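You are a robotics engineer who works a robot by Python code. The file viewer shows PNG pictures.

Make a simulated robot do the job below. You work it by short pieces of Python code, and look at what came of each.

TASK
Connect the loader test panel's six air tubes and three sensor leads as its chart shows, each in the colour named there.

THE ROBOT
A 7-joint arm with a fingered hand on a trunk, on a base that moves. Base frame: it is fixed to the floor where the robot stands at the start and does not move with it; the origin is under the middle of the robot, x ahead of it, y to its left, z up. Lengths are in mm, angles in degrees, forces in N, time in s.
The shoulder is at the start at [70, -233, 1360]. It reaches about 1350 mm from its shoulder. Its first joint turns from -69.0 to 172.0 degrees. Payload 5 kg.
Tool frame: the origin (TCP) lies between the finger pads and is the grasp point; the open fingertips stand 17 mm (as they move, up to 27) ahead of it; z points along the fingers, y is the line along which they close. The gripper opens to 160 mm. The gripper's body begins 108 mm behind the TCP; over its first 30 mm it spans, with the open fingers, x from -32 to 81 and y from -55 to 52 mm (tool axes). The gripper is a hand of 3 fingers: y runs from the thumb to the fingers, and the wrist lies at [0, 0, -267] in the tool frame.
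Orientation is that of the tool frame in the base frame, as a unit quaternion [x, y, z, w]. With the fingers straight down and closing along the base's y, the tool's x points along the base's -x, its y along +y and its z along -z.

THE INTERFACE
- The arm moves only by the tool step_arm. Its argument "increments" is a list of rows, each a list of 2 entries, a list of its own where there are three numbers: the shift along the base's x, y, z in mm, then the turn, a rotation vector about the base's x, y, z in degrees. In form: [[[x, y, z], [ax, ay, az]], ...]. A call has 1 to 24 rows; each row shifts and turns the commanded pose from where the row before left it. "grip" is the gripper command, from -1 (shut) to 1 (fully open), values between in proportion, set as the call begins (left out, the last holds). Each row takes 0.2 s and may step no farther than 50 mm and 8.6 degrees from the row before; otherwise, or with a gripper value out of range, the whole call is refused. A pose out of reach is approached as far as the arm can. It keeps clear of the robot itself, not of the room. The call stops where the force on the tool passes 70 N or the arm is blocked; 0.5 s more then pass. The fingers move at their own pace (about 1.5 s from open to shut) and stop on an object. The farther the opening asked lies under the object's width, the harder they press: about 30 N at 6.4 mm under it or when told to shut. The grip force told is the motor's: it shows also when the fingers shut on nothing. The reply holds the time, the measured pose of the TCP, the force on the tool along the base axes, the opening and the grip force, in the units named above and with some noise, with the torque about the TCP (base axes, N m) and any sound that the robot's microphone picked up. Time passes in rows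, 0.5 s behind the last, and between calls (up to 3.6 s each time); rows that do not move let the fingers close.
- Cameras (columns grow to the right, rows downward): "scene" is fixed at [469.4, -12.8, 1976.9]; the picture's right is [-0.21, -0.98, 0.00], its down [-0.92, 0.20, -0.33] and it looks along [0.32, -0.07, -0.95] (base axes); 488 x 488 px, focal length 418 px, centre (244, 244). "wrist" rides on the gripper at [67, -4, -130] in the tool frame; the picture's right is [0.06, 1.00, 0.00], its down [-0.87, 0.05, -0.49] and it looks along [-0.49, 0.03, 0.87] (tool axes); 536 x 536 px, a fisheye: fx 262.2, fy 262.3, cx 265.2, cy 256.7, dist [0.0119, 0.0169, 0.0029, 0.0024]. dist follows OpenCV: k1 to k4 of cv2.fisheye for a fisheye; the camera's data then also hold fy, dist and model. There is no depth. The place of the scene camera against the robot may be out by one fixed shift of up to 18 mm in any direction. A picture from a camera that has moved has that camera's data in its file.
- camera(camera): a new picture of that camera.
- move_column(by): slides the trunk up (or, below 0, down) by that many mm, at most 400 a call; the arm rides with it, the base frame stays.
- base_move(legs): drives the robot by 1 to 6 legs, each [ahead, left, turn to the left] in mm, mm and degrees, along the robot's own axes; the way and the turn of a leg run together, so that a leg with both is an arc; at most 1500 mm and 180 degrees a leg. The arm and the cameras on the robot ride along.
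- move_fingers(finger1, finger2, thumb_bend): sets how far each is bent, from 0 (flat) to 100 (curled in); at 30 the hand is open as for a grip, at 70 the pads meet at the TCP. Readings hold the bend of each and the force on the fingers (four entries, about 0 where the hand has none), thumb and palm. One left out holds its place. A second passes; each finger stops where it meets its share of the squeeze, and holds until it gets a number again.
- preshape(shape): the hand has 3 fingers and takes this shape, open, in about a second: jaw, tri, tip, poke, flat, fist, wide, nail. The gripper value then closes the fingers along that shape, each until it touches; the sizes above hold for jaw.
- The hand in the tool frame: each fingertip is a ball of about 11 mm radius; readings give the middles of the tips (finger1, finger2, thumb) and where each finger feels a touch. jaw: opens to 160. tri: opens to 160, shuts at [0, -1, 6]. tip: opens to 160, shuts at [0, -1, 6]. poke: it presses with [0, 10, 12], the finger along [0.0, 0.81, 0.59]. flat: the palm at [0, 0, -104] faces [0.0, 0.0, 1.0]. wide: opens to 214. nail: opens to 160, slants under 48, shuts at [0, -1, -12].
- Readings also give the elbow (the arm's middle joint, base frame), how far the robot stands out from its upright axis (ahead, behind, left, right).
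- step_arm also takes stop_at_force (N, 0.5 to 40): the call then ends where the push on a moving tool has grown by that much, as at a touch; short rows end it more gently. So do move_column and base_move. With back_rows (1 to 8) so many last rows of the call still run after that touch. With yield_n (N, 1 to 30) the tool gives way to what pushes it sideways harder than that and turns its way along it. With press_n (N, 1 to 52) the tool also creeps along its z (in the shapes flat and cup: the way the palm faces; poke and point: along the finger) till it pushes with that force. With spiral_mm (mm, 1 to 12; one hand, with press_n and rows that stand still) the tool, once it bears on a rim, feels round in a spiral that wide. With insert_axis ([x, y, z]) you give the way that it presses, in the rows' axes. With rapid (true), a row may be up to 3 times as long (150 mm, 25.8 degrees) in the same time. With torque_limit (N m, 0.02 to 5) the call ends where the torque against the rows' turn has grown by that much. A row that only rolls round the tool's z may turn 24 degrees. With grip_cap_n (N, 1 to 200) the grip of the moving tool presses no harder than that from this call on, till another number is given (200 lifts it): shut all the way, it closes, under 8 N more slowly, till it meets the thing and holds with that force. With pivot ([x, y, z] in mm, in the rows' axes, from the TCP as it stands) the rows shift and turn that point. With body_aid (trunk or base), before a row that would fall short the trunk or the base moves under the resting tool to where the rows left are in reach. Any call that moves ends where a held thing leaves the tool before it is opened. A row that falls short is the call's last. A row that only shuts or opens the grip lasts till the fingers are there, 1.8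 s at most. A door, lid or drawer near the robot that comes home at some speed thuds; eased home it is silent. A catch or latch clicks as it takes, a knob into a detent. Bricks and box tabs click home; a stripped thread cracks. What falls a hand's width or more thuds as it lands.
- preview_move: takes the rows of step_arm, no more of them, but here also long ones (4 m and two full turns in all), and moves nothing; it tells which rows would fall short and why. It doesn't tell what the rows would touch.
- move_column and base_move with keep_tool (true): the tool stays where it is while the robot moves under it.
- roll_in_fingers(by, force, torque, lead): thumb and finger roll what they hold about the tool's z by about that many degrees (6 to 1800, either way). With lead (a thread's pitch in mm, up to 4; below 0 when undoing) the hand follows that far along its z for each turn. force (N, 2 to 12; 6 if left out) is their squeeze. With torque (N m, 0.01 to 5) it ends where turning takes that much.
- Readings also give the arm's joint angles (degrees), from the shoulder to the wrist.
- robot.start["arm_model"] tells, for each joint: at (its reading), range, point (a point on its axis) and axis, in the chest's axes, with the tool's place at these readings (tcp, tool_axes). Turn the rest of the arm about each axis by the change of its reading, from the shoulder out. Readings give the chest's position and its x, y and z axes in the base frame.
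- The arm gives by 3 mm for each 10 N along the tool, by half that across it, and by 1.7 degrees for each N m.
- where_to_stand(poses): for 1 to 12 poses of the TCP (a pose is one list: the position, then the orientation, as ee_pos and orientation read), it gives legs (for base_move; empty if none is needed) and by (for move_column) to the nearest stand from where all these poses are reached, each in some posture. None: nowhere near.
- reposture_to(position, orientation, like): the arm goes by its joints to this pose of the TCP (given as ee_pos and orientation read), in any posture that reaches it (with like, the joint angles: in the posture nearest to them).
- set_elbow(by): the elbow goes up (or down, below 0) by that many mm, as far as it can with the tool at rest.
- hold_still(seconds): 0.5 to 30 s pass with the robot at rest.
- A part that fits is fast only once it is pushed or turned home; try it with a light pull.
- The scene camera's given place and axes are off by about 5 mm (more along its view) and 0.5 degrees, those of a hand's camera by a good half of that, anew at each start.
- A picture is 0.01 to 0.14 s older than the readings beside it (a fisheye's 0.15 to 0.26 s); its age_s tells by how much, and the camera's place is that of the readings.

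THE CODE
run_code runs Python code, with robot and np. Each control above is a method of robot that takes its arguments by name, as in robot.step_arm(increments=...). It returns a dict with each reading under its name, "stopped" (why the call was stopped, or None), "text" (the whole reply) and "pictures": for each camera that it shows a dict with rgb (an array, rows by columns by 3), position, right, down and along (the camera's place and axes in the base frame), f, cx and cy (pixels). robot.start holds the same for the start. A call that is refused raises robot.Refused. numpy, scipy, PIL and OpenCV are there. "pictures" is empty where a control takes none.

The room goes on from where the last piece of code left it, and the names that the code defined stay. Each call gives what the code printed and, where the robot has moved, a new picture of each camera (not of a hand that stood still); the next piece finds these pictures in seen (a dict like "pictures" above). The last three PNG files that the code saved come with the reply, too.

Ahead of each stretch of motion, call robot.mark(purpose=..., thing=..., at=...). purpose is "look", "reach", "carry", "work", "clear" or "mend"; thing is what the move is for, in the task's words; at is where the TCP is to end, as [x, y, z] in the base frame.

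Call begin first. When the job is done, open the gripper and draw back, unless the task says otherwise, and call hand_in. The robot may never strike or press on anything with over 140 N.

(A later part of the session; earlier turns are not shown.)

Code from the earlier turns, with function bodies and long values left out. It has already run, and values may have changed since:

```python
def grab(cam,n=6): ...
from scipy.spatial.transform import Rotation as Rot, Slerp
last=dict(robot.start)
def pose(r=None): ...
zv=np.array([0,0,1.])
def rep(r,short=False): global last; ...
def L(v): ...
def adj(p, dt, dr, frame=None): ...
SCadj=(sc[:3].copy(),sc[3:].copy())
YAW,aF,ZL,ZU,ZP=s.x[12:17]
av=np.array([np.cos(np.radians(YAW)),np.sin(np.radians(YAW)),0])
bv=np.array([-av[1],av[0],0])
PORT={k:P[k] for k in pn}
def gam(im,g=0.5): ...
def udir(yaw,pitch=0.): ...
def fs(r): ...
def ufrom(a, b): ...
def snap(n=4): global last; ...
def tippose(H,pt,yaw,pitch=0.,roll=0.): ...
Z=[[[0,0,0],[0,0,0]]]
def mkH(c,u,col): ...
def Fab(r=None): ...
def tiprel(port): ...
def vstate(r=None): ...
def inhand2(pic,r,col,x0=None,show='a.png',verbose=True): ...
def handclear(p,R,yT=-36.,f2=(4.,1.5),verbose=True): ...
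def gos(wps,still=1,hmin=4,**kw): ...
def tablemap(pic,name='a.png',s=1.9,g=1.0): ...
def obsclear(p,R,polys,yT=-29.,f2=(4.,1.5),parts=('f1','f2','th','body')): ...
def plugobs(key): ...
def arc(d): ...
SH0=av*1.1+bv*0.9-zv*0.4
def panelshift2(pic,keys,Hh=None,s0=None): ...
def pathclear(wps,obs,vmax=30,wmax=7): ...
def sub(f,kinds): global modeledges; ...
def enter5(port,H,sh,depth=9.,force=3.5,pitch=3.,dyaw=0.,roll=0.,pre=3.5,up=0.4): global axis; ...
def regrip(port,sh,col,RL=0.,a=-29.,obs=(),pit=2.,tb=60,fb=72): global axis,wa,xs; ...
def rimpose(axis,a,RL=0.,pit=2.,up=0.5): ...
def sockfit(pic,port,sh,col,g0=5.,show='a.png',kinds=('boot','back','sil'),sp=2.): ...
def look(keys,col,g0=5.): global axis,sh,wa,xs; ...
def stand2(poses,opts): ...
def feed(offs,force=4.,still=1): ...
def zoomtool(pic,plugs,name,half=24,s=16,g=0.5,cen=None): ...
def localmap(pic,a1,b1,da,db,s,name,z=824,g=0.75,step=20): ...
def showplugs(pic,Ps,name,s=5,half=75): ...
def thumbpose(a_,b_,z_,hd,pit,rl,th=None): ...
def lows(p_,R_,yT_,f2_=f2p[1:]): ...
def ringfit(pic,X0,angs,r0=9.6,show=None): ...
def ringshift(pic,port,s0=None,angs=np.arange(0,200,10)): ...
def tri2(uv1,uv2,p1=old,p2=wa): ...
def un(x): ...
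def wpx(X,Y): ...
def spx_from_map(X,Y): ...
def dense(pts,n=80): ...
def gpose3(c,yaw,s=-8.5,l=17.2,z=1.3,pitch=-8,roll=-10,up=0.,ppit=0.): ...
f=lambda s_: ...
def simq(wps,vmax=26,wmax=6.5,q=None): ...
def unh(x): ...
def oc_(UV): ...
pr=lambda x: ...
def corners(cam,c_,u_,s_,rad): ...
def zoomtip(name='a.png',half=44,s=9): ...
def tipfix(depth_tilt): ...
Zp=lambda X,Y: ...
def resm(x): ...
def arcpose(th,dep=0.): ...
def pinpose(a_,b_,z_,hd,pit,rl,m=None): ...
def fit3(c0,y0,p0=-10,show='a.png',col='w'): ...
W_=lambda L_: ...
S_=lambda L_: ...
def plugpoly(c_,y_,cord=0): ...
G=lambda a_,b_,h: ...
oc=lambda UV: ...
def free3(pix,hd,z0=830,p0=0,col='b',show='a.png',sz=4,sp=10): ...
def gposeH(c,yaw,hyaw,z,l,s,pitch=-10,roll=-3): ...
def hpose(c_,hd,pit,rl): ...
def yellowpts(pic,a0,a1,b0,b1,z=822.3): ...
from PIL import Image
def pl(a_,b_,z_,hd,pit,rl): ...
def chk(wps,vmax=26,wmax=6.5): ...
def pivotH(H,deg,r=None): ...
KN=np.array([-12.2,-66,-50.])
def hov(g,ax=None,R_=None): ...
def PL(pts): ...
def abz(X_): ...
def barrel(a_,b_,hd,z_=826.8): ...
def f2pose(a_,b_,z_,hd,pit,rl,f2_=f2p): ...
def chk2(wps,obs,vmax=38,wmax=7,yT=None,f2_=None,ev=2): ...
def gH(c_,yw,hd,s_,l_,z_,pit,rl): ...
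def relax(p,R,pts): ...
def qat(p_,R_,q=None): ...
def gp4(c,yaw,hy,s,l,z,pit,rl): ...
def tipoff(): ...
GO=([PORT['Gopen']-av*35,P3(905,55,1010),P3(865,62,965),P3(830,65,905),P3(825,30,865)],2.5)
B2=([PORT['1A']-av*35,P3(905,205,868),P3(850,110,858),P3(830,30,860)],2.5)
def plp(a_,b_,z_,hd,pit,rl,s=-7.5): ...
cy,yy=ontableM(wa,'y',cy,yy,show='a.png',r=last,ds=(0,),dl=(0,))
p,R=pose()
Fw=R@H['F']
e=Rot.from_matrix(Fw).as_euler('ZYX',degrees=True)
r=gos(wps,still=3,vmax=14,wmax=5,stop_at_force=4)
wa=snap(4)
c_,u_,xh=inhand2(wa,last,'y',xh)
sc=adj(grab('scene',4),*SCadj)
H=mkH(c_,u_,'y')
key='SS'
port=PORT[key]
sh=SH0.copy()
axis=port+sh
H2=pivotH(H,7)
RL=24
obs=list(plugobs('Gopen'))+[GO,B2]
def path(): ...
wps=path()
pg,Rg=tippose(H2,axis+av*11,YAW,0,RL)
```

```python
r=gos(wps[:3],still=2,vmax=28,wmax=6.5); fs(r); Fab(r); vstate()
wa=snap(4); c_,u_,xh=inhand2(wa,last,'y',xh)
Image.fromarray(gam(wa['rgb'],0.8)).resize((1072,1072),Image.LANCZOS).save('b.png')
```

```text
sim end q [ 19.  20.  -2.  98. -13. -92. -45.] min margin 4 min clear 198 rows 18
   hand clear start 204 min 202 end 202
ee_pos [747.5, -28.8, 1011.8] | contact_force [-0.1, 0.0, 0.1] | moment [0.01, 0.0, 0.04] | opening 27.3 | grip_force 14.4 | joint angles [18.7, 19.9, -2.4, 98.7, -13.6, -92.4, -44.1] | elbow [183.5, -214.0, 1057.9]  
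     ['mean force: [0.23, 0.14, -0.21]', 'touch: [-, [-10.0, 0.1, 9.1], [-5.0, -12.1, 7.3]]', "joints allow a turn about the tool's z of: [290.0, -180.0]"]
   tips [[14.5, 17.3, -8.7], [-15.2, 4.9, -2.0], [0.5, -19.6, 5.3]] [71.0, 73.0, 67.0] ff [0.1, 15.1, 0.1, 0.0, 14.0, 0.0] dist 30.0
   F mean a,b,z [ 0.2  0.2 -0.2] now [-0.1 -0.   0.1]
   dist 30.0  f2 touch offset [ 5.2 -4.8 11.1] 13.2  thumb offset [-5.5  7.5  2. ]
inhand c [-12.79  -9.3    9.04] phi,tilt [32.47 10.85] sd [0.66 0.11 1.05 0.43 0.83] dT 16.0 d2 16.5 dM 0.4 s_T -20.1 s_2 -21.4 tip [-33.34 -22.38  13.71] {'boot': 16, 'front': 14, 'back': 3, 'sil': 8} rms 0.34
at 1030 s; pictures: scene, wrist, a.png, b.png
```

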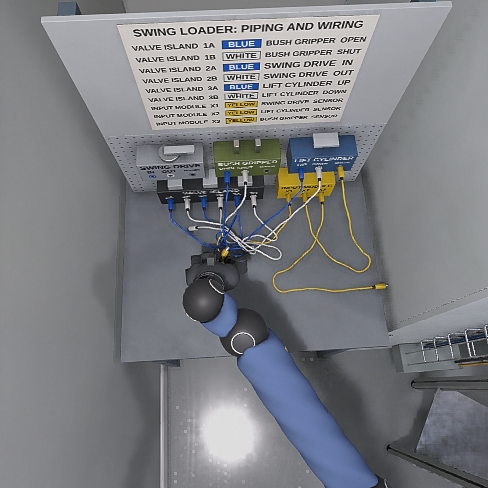

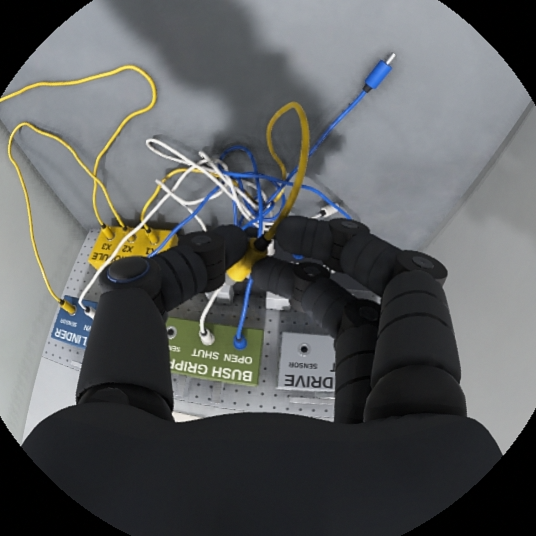

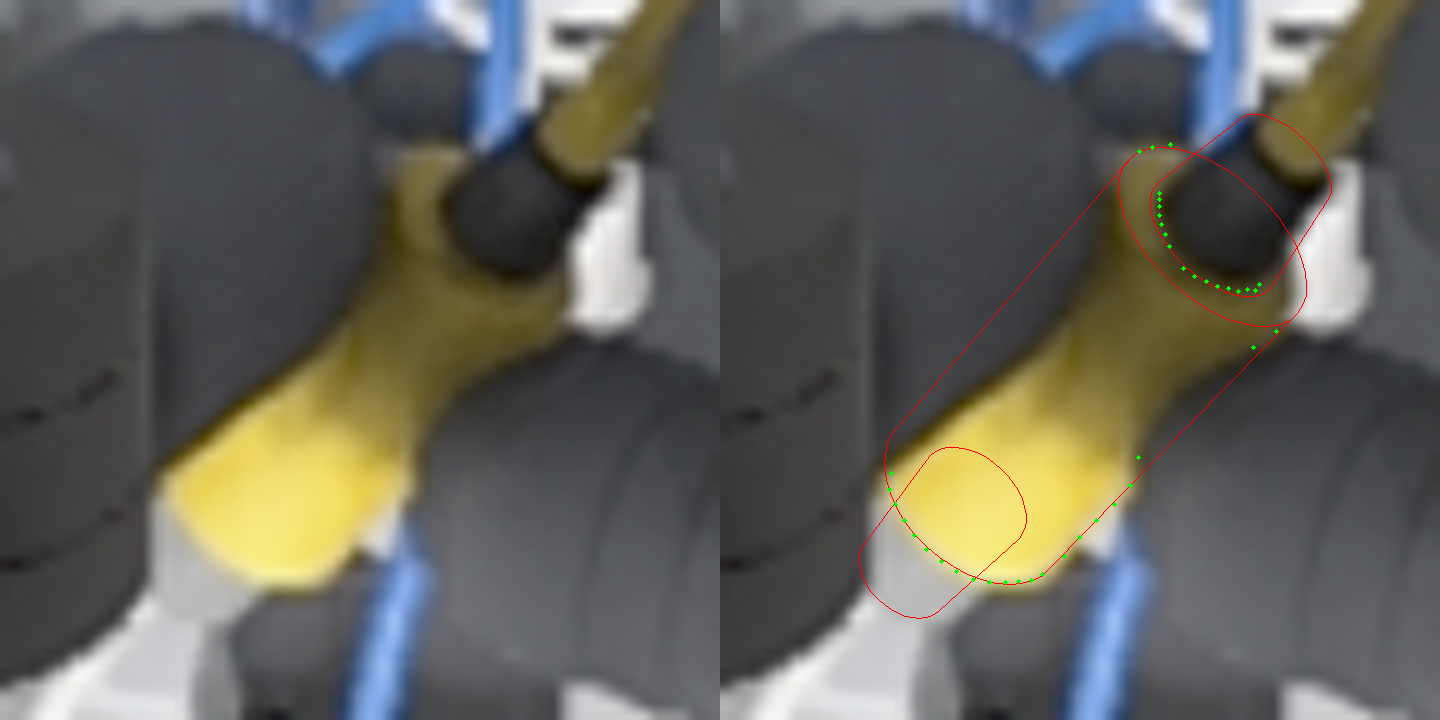

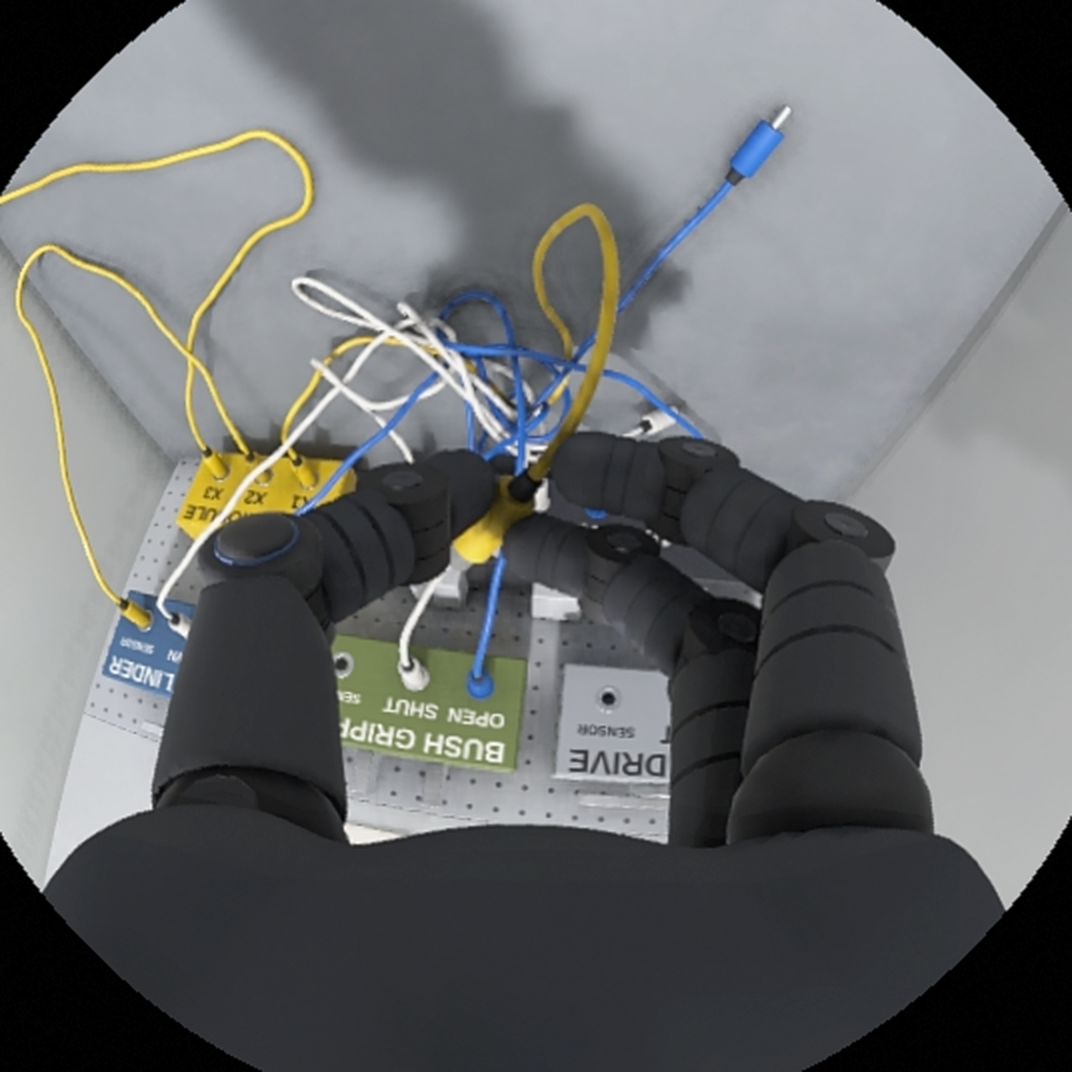

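```python
H=mkH(c_,u_,'y'); H2=pivotH(H,5); RL=22
R2=tippose(H2,port,YAW,0,RL)[1]
wps=[pl(855,128,1020,350,11,23),hov(20)]
r=gos(wps,still=3,vmax=26,wmax=6.5); fs(r); Fab(r); vstate()
wa=snap(4); c_,u_,xh=inhand2(wa,last,'y',xh); H=mkH(c_,u_,'y')
sh=panelshift2(wa,['SS','Sout','Sin','GS'],s0=SH0); axis=port+sh; o=tipoff(); zoomtip('b.png')
```

```text
sim end q [ 44.  11.  20.  60. -34. -88. -78.] min margin 23 min clear 69 rows 10
   hand clear start 201 min 29 end 29
ee_pos [924.4, 5.9, 1028.2] | contact_force [0.4, 0.5, -0.1] | moment [-0.03, -0.01, 0.0] | opening 27.0 | grip_force 14.4 | joint angles [44.4, 10.5, 20.8, 61.6, -34.8, -88.9, -77.3] | elbow [346.6, -69.3, 1175.7]  
     ['mean force: [0.02, 0.11, -0.1]', 'touch: [-, [-9.4, -0.8, 7.8], [-4.3, -12.4, 7.0]]', "joints allow a turn about the tool's z of: [360.0, -160.0]"]
   tips [[15.4, 15.6, -9.2], [-15.2, 4.9, -2.0], [0.5, -19.6, 5.3]] [72.0, 73.0, 67.0] ff [0.1, 15.6, 0.1, 0.0, 14.0, 0.0] dist 30.0
   F mean a,b,z [ 0.   0.1 -0.1] now [ 0.3  0.6 -0.1]
   dist 30.0  f2 touch offset [ 5.8 -5.7  9.8] 12.7  thumb offset [-4.8  7.2  1.7]
inhand c [-12.22  -9.16   7.99] phi,tilt [32.85 12.85] sd [0.81 0.13 1.31 0.43 0.96] dT 15.7 d2 16.0 dM 1.1 s_T -19.3 s_2 -21.0 tip [-32.53 -22.28  13.51] {'boot': 14, 'front': 14, 'back': 3, 'sil': 7} rms 0.37
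      SS [ 2.  -0.5] cost 0.15 vis 0.60
      Sout [ 1. -1.] cost 0.01 vis 1.00
   panel shift a,b,z [ 1.3  2.2 -1.4] cost 4.5
   tip rel. axis a,b,z [-20.2  -1.6   2. ] yaw -2.1 pitch 2.4 KN 32.3
at 1033 s; pictures: scene, wrist, a.png, b.png
```

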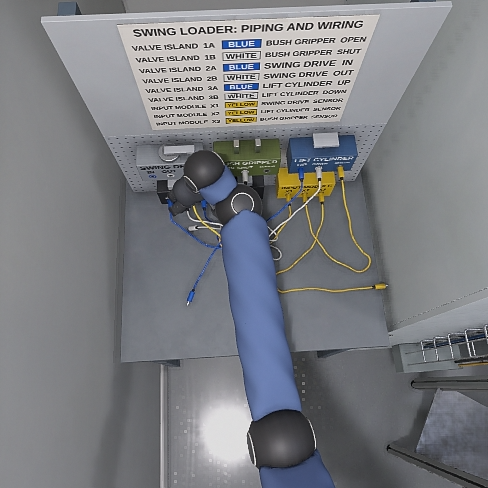

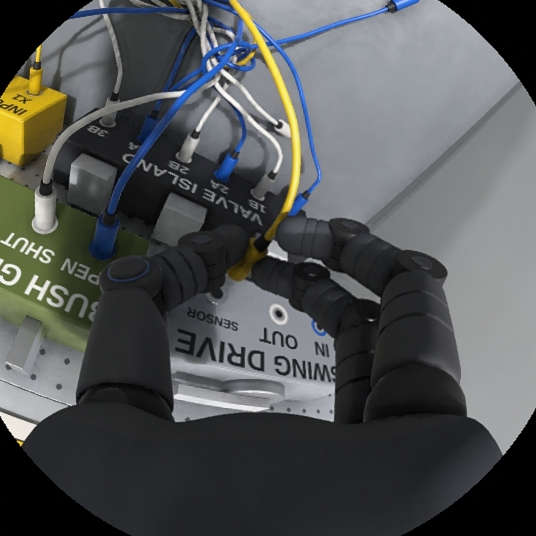

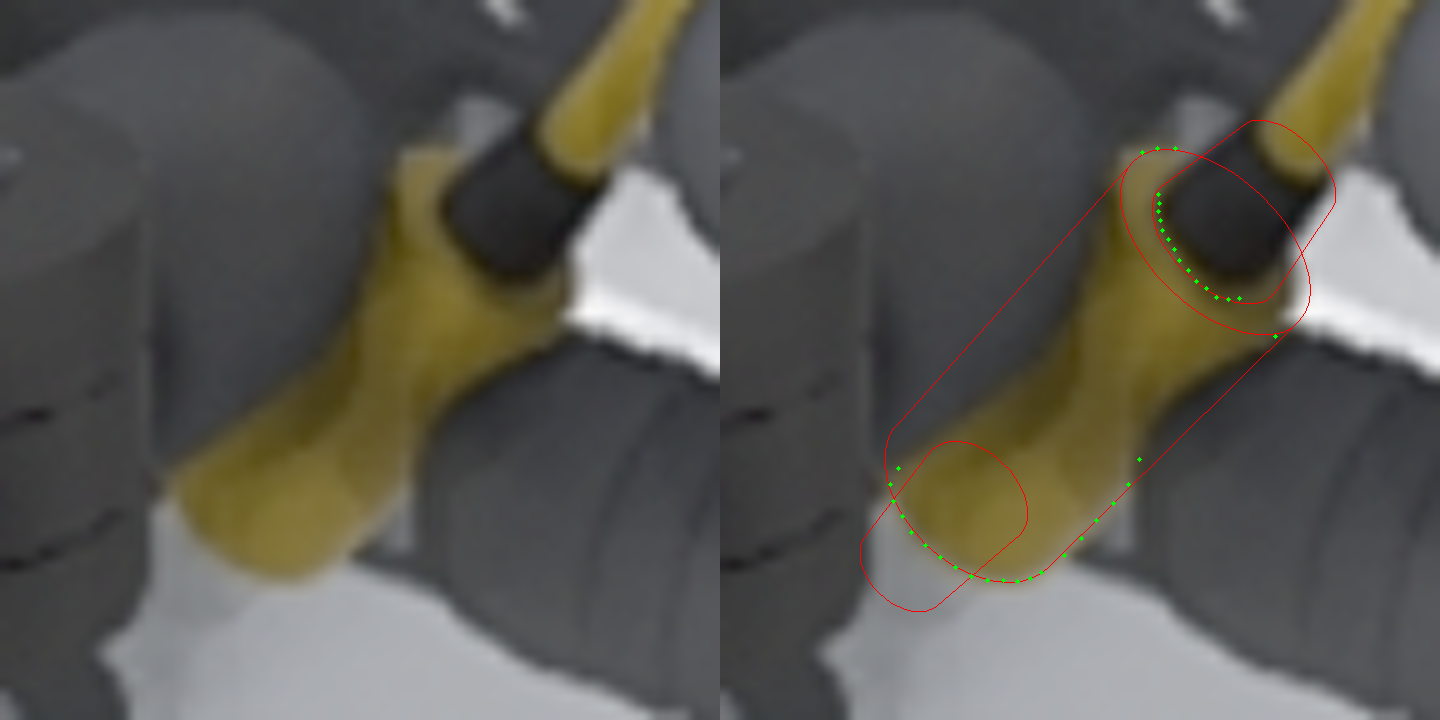

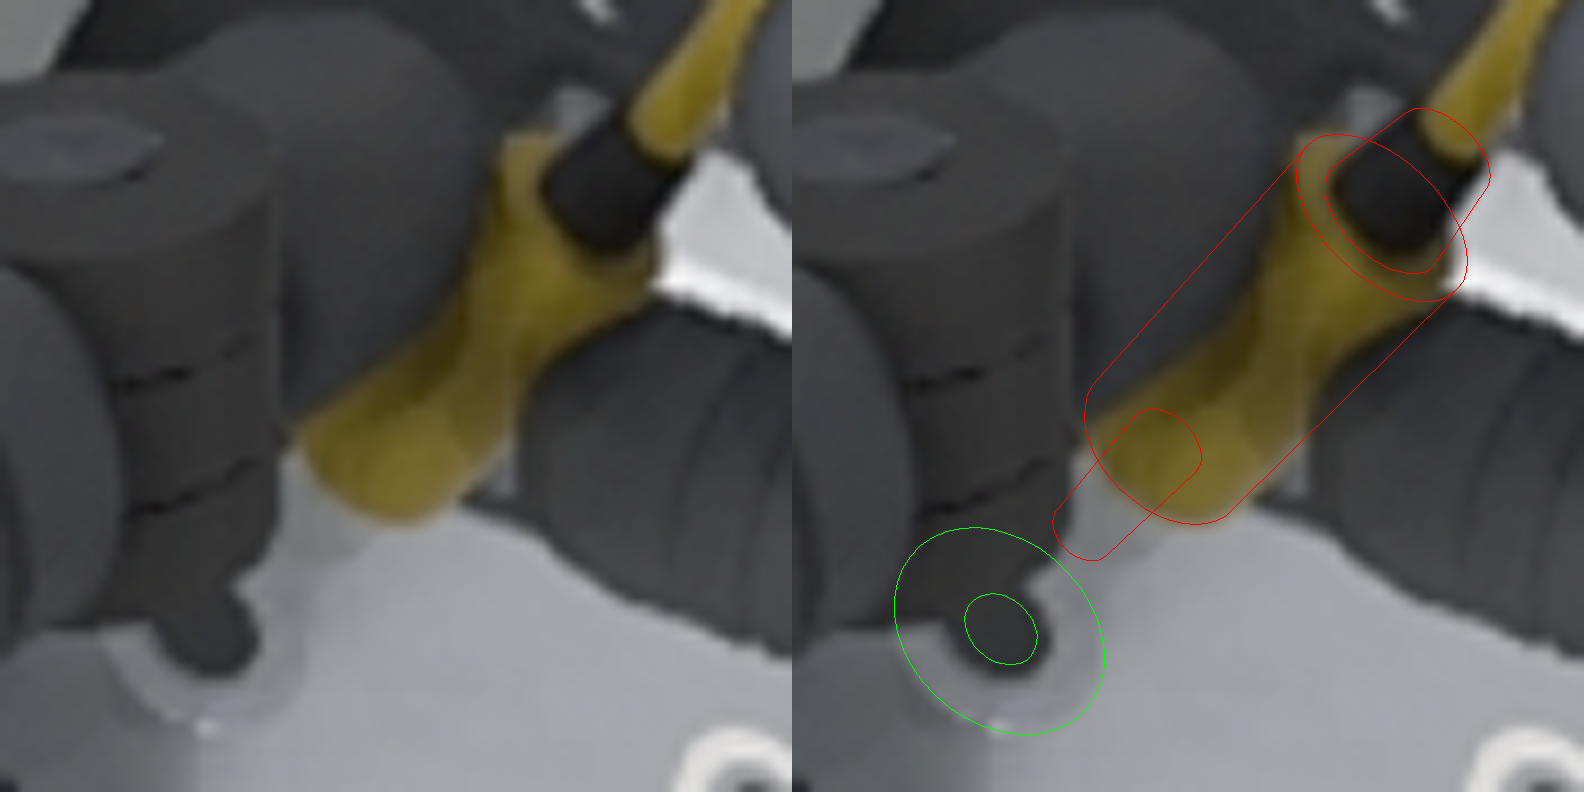

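```python
H=mkH(np.array([-12.6,-9.3,8.6]),ufrom(32.7,11.7),'y'); o=tipoff(); p,R=pose()
d=av*(-4-o[0])-bv*o[1]-zv*(o[2]-0.2)
r=rep(robot.step_arm(increments=[[L(d*w),[0,0,0]] for w in (0.3,0.35,0.25,0.1)]+Z*3)); Fab(r)
wa=snap(4); c_,u_,xh=inhand2(wa,last,'y',xh,show='b.png')
sh=panelshift2(wa,['Sout','Sin'],s0=sh); axis=port+sh; o=tipoff(); zoomtip('a.png'); print(handclear(*pose(),-19.6,(4.9,-2)))
```

```text
tip rel. axis a,b,z [-19.6  -1.5   2.1] yaw -2.2 pitch 3.6 KN 32.3
ee_pos [940.6, 4.6, 1025.1] | contact_force [-0.1, -0.5, 0.0] | moment [0.03, -0.01, 0.04] | opening 27.1 | grip_force 15.0 | joint angles [45.8, 11.4, 19.2, 58.2, -31.0, -86.9, -80.2] | elbow [355.4, -74.7, 1186.5]  
     ['mean force: [0.01, 0.04, 0.16]', 'touch: [-, [-9.9, 0.4, 7.7], [-4.0, -11.4, 7.0]]', "joints allow a turn about the tool's z of: [360.0, -210.0]"]
   F mean a,b,z [0.  0.  0.2] now [-0.  -0.5  0. ]
inhand c [-12.92  -9.24   9.31] phi,tilt [32.59 11.21] sd [0.61 0.11 0.97 0.42 0.79] dT 16.2 d2 16.5 dM 0.6 s_T -20.2 s_2 -21.6 tip [-33.41 -22.34  14.14] {'boot': 15, 'front': 13, 'back': 4, 'sil': 8} rms 0.34
      Sout [-0.2  0.4] cost 0.01 vis 0.62
   panel shift a,b,z [ 1.5  2.2 -1.2] cost 0.1
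   tip rel. axis a,b,z [-3.3  0.7 -0.9] yaw -2.3 pitch 3.5 KN 15.9
   hand clear {'f1': 56.6, 'f2': 23.3, 'th': 11.4, 'body': 40.6}
11.4
at 1035 s; pictures: scene, wrist, b.png, a.png
```

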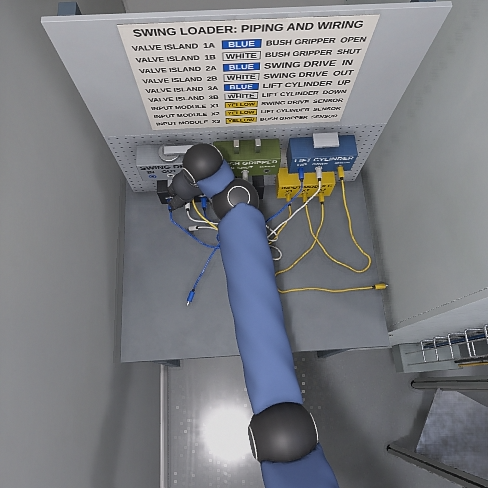

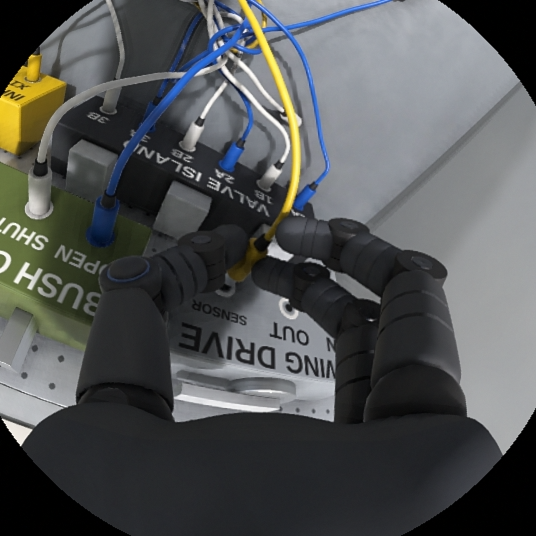

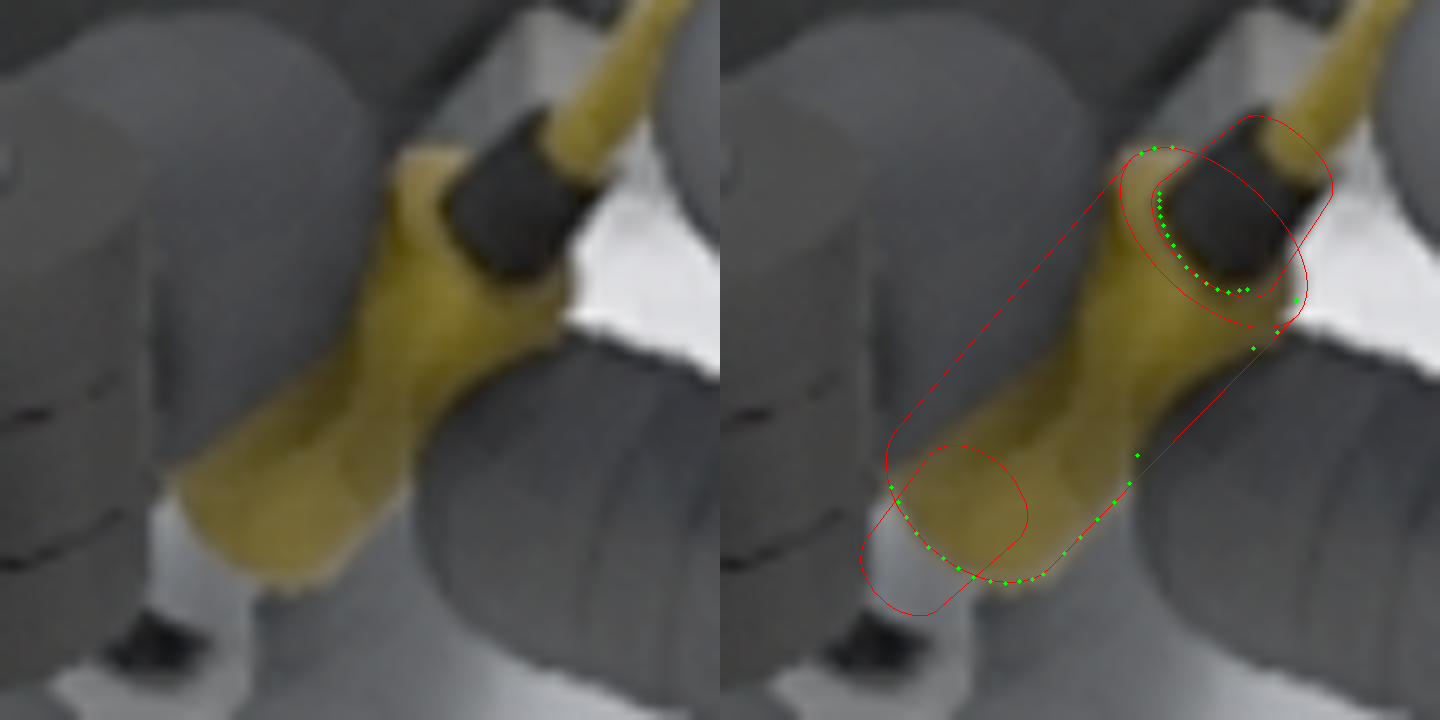

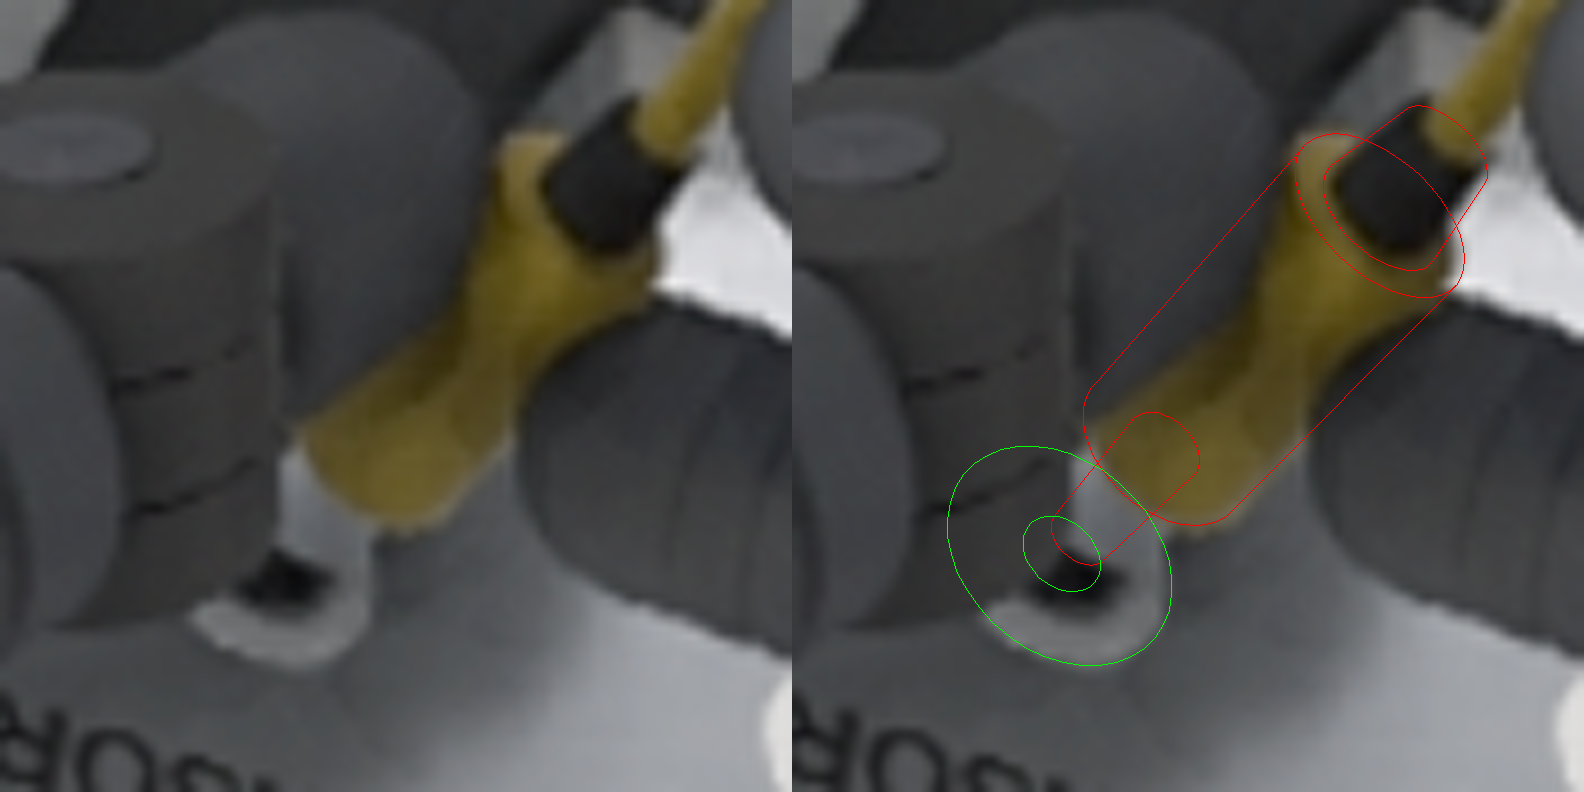

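```python
robot.mark(purpose='work',thing='yellow sensor plug into SWING DRIVE SENSOR',at=L(pose()[0]+av*14))
r=feed([(1.5,-0.6,0.9,0),(3.5,-0.7,1.1,0),(5.5,-0.9,1.4,0.3),(7.5,-1.3,2.0,1.0)],force=3.5,still=2)
wa=snap(3); sh=panelshift2(wa,['Sout','Sin'],s0=sh); axis=port+sh; c_,u_,xh=inhand2(wa,last,'y',xh,show='b.png'); H=mkH(c_,u_,'y'); o=tipoff(); zoomtip('a.png'); tiprel(axis)
```

```text
hand clear {'f1': 49.2, 'f2': 15.7, 'th': 4.6, 'body': 37.3}
   link 11.8
ee_pos [947.7, 1.3, 1026.7] | contact_force [-3.1, 0.8, -0.6] | moment [-0.03, 0.05, -0.02] | opening 26.6 | grip_force 14.4 | joint angles [46.0, 12.0, 18.5, 57.7, -30.8, -85.8, -80.2] | elbow [359.7, -75.1, 1191.8]  
     ['mean force: [-2.53, -0.33, -1.16]', 'touch: [-, [-10.0, 0.2, 7.0], [-4.9, -12.5, 6.5]]', "joints allow a turn about the tool's z of: [360.0, -210.0]"]
   tips [[15.0, 16.2, -10.0], [-15.7, 5.0, 0.3], [-0.3, -19.2, 4.5]] [72.0, 73.0, 67.0] ff [0.1, 14.3, 0.0, 0.1, 13.8, 0.0] dist 29.0
   F mean a,b,z [-2.5 -0.7 -1.2] now [-3.2  0.3 -0.6]
   dist 29.0  f2 touch offset [ 5.7 -4.8  6.7] 10.0  thumb offset [-4.6  6.7  2. ]
no ports
inhand c [-12.31  -8.73   8.87] phi,tilt [33.22 13.37] sd [0.69 0.12 1.11 0.43 0.83] dT 15.7 d2 15.2 dM 0.9 s_T -19.0 s_2 -20.3 tip [-32.5  -21.94  14.61] {'boot': 15, 'front': 12, 'back': 3, 'sil': 5} rms 0.20
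   tip rel. axis a,b,z [ 3.  -2.4 -0.3] yaw -2.5 pitch 2.6 KN 10.1
    f2 [-28.2  10.7   8. ] th [-27.7 -16.7  -1.4] touch-f2 [-28.6   5.1  -0.3] touch-th [-26.7  -8.4  -1.6]
at 1036 s; pictures: scene, wrist, b.png, a.png
```

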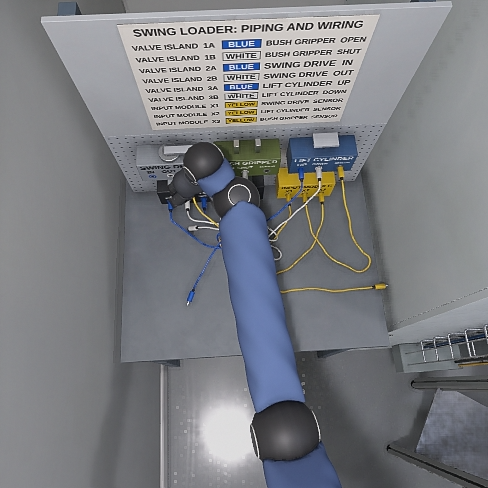

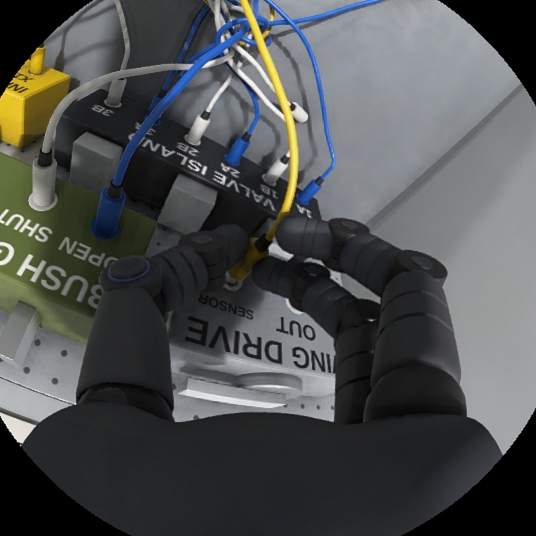

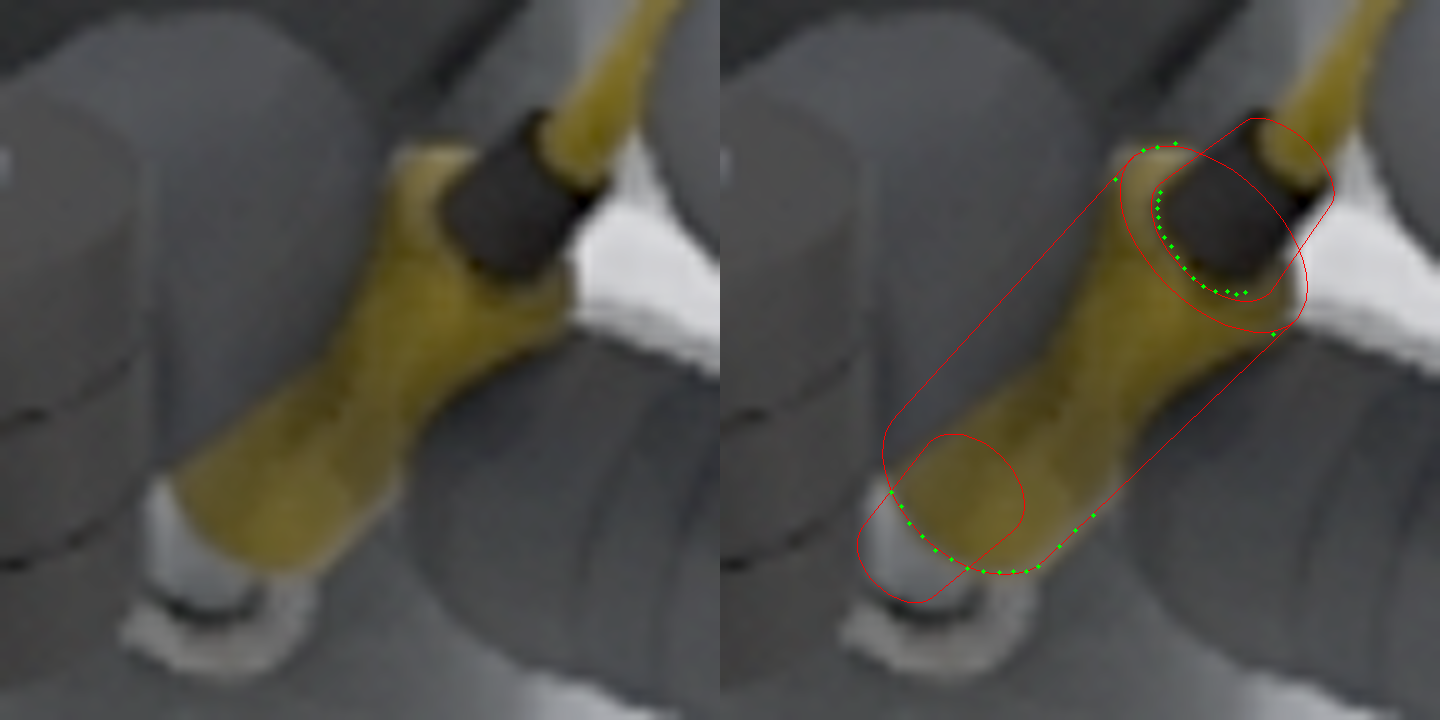

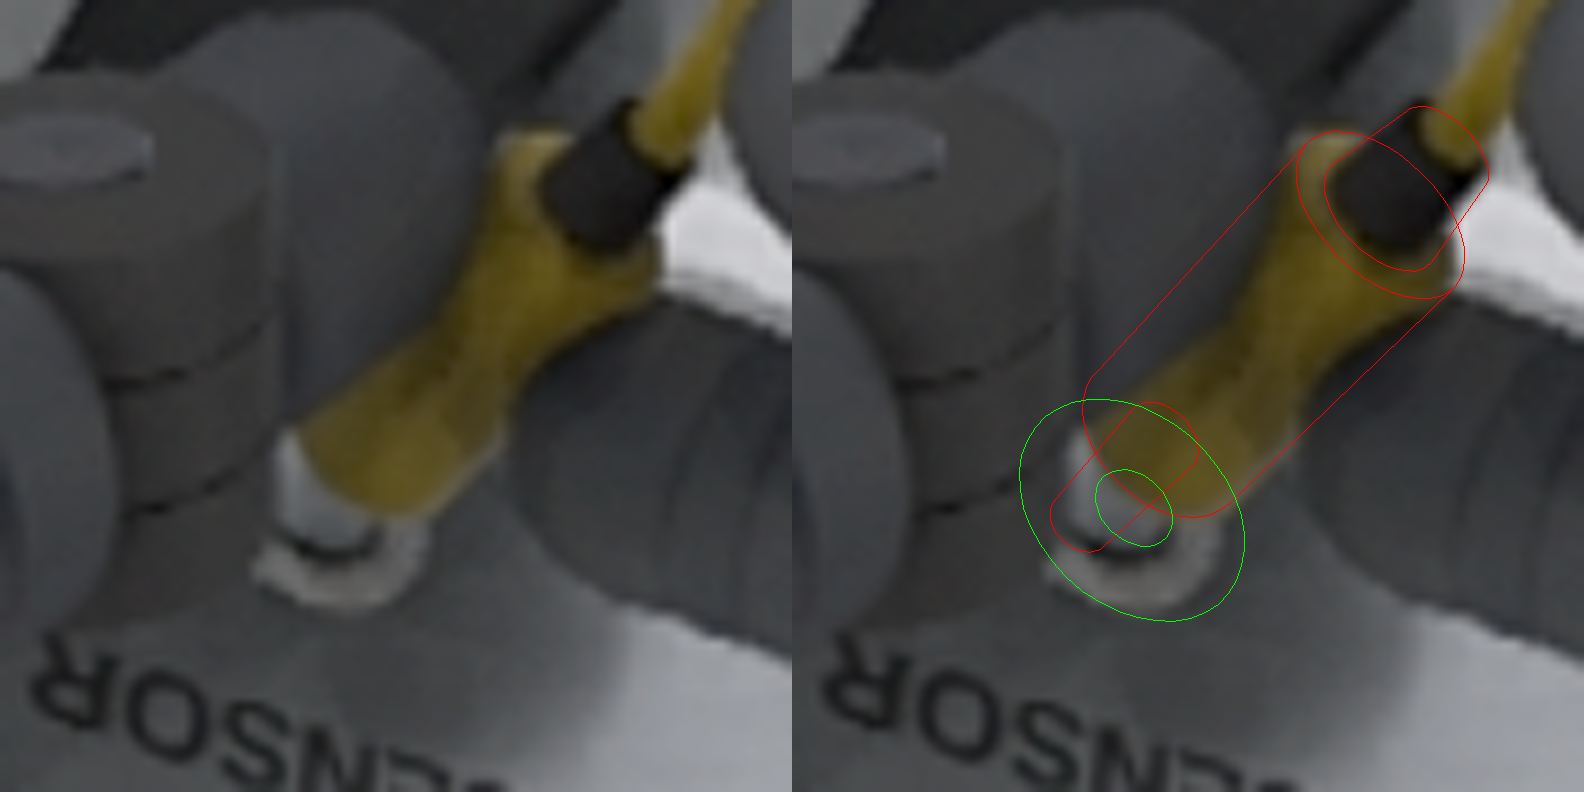

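```python
r=feed([(1.2,0,0.2,1.2),(2.6,-0.2,0.4,2.4),(4.0,-0.3,0.6,3.6),(5.5,-0.4,0.7,4.6)],force=5,still=2)
print([l for l in r['text'].split('\n') if 'heard' in l])
wa=snap(3); c_,u_,xh=inhand2(wa,last,'y',xh,show='b.png'); H=mkH(c_,u_,'y'); o=tipoff(); zoomtip('a.png'); tiprel(axis)
```

```text
hand clear {'f1': 44.8, 'f2': 10.2, 'th': 3.5, 'body': 39.9}
   link 10.1
ee_pos [949.3, 0.5, 1026.3] | contact_force [1.2, 0.1, 1.0] | moment [0.03, -0.01, -0.01] | opening 26.0 | grip_force 15.5 | joint angles [44.0, 12.5, 16.6, 60.3, -30.3, -82.9, -79.5] | elbow [351.8, -85.7, 1179.1] | STOP stopped in row 5: the force on the tool changed by as much as was asked; the commanded pose now lies on the row's line, as far along as the tool got
     ['touch: [-, [-10.1, 0.4, 6.7], [-4.0, -10.7, 6.9]]', "joints allow a turn about the tool's z of: [360.0, -210.0]", "stopped in row 5: the force on the tool changed by as much as was asked; the commanded pose now lies on the row's line, as far along as the tool got"]
   tips [[14.3, 16.8, -10.0], [-15.7, 5.0, 0.3], [-0.3, -19.2, 4.5]] [72.0, 73.0, 67.0] ff [0.0, 15.6, 0.1, 0.0, 14.7, 0.0] dist 29.0
   F mean a,b,z [1.2 0.3 1. ] now [1.2 0.3 1. ]
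   dist 29.0  f2 touch offset [ 5.6 -4.6  6.4] 9.7  thumb offset [-3.7  8.5  2.4]
[]
inhand c [-11.6   -7.76   8.9 ] phi,tilt [32.08 15.79] sd [0.7  0.12 1.14 0.43 0.77] dT 16.0 d2 14.9 dM 0.6 s_T -18.4 s_2 -19.3 tip [-31.82 -20.43  15.65] {'boot': 15, 'front': 12, 'back': 3, 'sil': 3} rms 0.12
   tip rel. axis a,b,z [ 5.3 -1.5  2. ] yaw -1.2 pitch 3.9 KN 10.2
    f2 [-25.3  10.5   9.6] th [-24.3 -16.9   0.3] touch-f2 [-25.4   5.    1.6] touch-th [-24.7  -7.4  -0.7]
at 1038 s; pictures: scene, wrist, b.png, a.png
```

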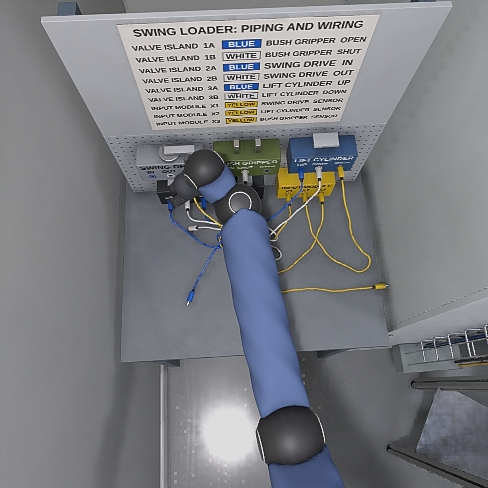

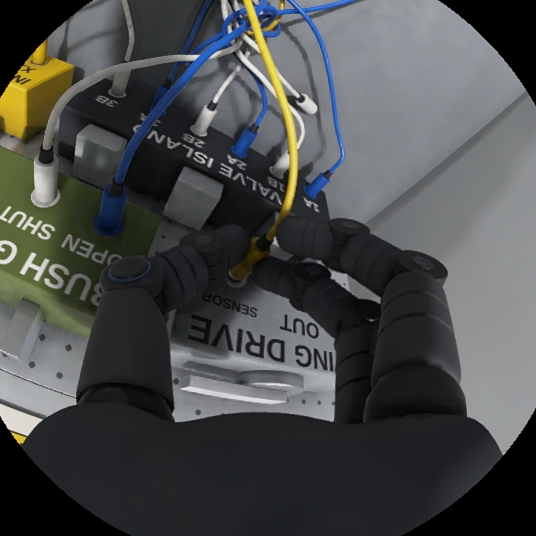

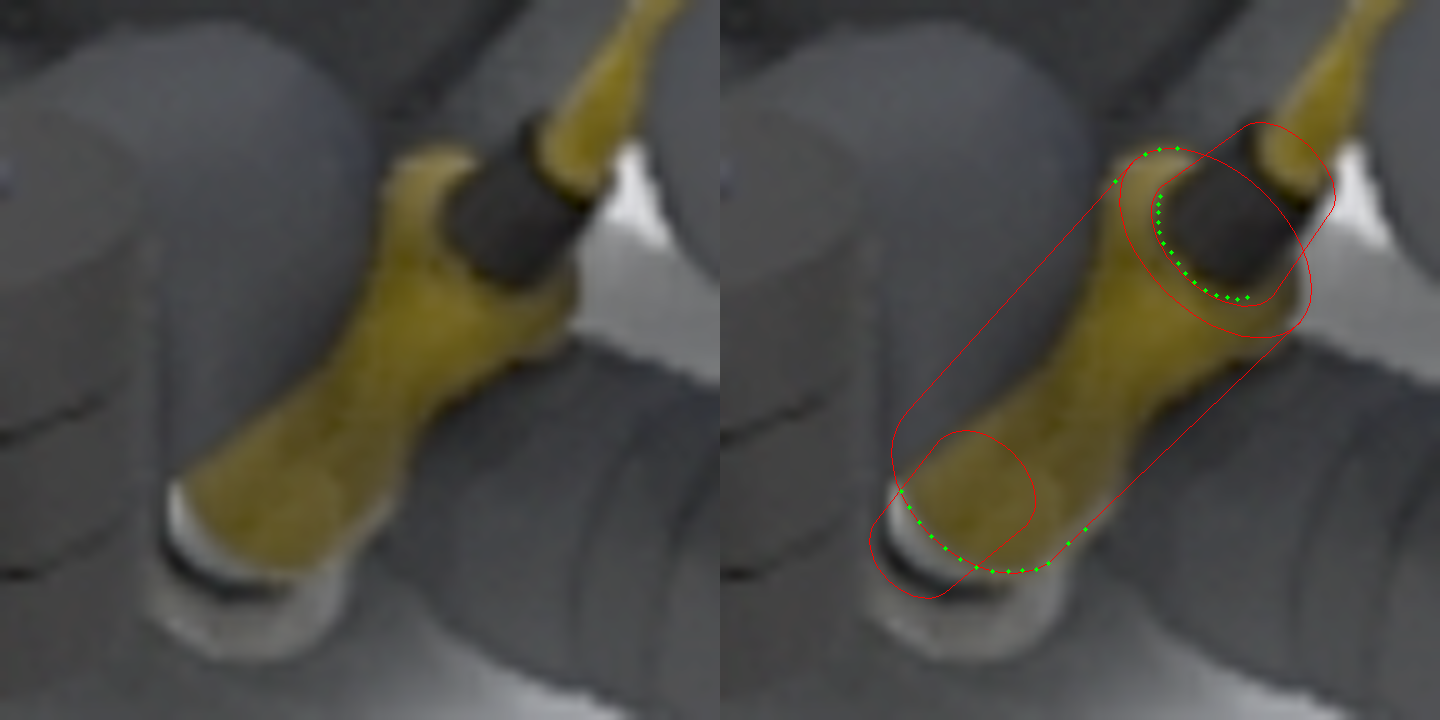

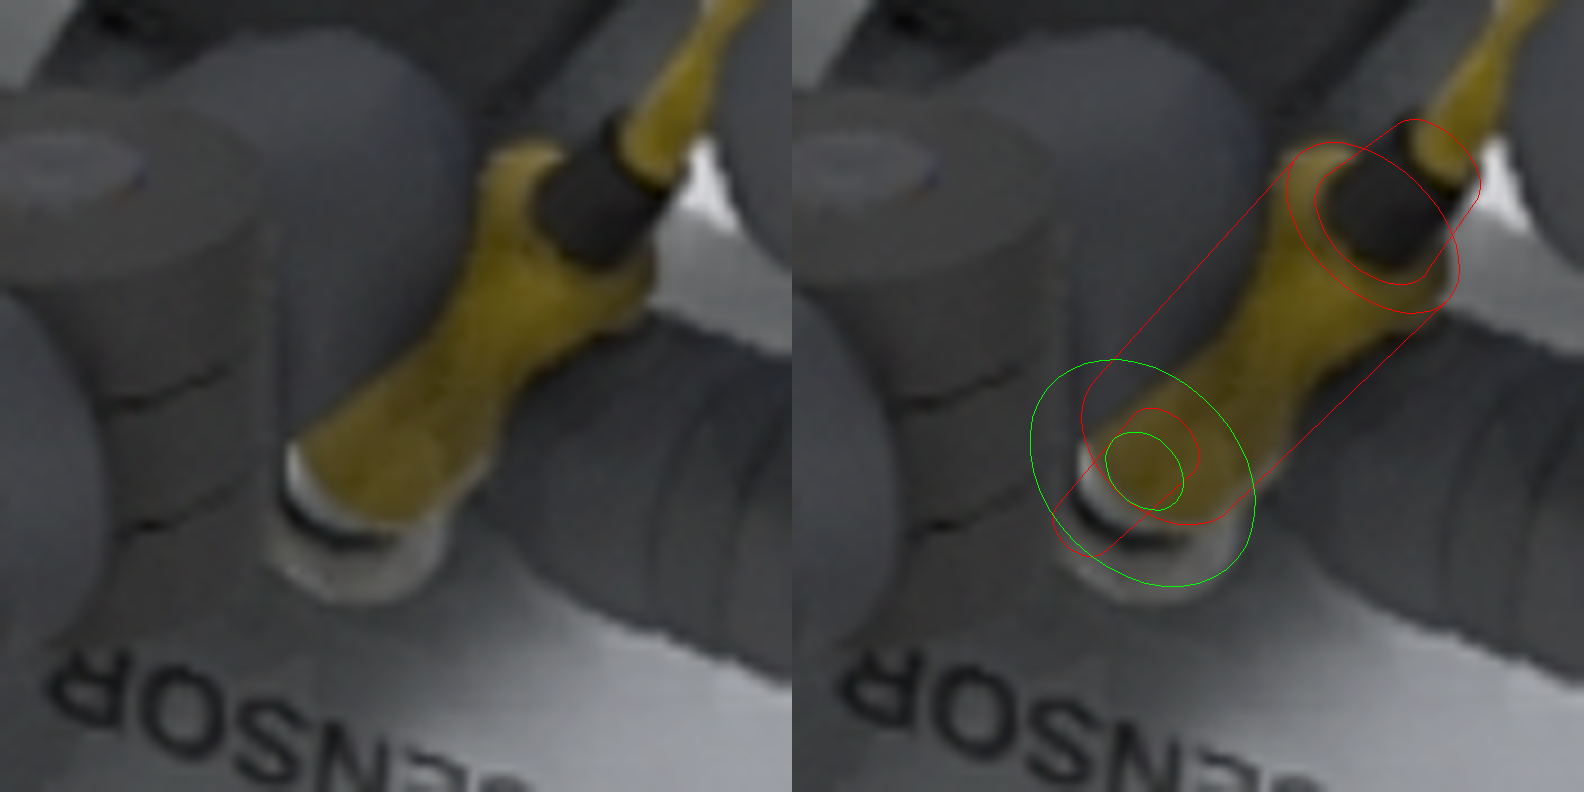

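```python
r=feed([(0.6,-0.2,0.8,0),(1.5,-0.4,1.5,0.3),(2.6,-0.5,1.8,0.6),(3.6,-0.6,1.9,1.0)],force=8.5,still=2)
print([l for l in r['text'].split('\n') if 'heard' in l])
wa=snap(3); c_,u_,xh=inhand2(wa,last,'y',xh,show='b.png'); H=mkH(c_,u_,'y'); sh=ringshift(wa,port,sh); axis=port+sh; o=tipoff(); zoomtip('a.png'); tiprel(axis)
```

```text
hand clear {'f1': 43.5, 'f2': 8.9, 'th': 2.3, 'body': 40.5}
   link 8.9
ee_pos [949.7, 0.2, 1026.5] | contact_force [-0.5, 0.1, -0.7] | moment [0.0, 0.02, 0.04] | opening 25.9 | grip_force 14.8 | joint angles [44.0, 12.6, 16.4, 60.3, -30.3, -82.8, -79.3] | elbow [349.3, -86.8, 1177.8] | STOP stopped in row 5: the force on the tool changed by as much as was asked; the commanded pose now lies on the row's line, as far along as the tool got
     ['touch: [-, [-10.0, 0.1, 7.5], [-3.6, -11.2, 6.3]]', "joints allow a turn about the tool's z of: [360.0, -210.0]", "stopped in row 5: the force on the tool changed by as much as was asked; the commanded pose now lies on the row's line, as far along as the tool got"]
   tips [[14.3, 16.8, -10.0], [-15.7, 5.0, 0.3], [-0.3, -19.2, 4.5]] [71.0, 73.0, 67.0] ff [0.0, 15.8, 0.1, 0.0, 14.5, 0.0] dist 29.0
   F mean a,b,z [-0.5  0.  -0.7] now [-0.5  0.  -0.7]
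   dist 29.0  f2 touch offset [ 5.7 -4.9  7.2] 10.4  thumb offset [-3.3  8.   1.8]
[]
inhand c [-11.46  -7.51   8.97] phi,tilt [31.06 16.12] sd [0.75 0.12 1.22 0.45 0.79] dT 16.1 d2 14.9 dM 0.9 s_T -18.4 s_2 -18.9 tip [-31.86 -19.8   15.85] {'boot': 16, 'front': 12, 'back': 3, 'sil': 4} rms 0.18
   ring shift b,z [-0.52  0.05] n 14 rms 0.32
   panel shift a,b,z [ 1.6  1.7 -1.2]
   tip rel. axis a,b,z [ 4.4 -0.5  1.3] yaw -0.1 pitch 3.9 KN 11.1
    f2 [-26.1  10.9   8.9] th [-25.  -16.5  -0.3] touch-f2 [-25.8   5.3   0.2] touch-th [-25.7  -7.7  -0.9]
at 1039 s; pictures: scene, wrist, b.png, a.png
```

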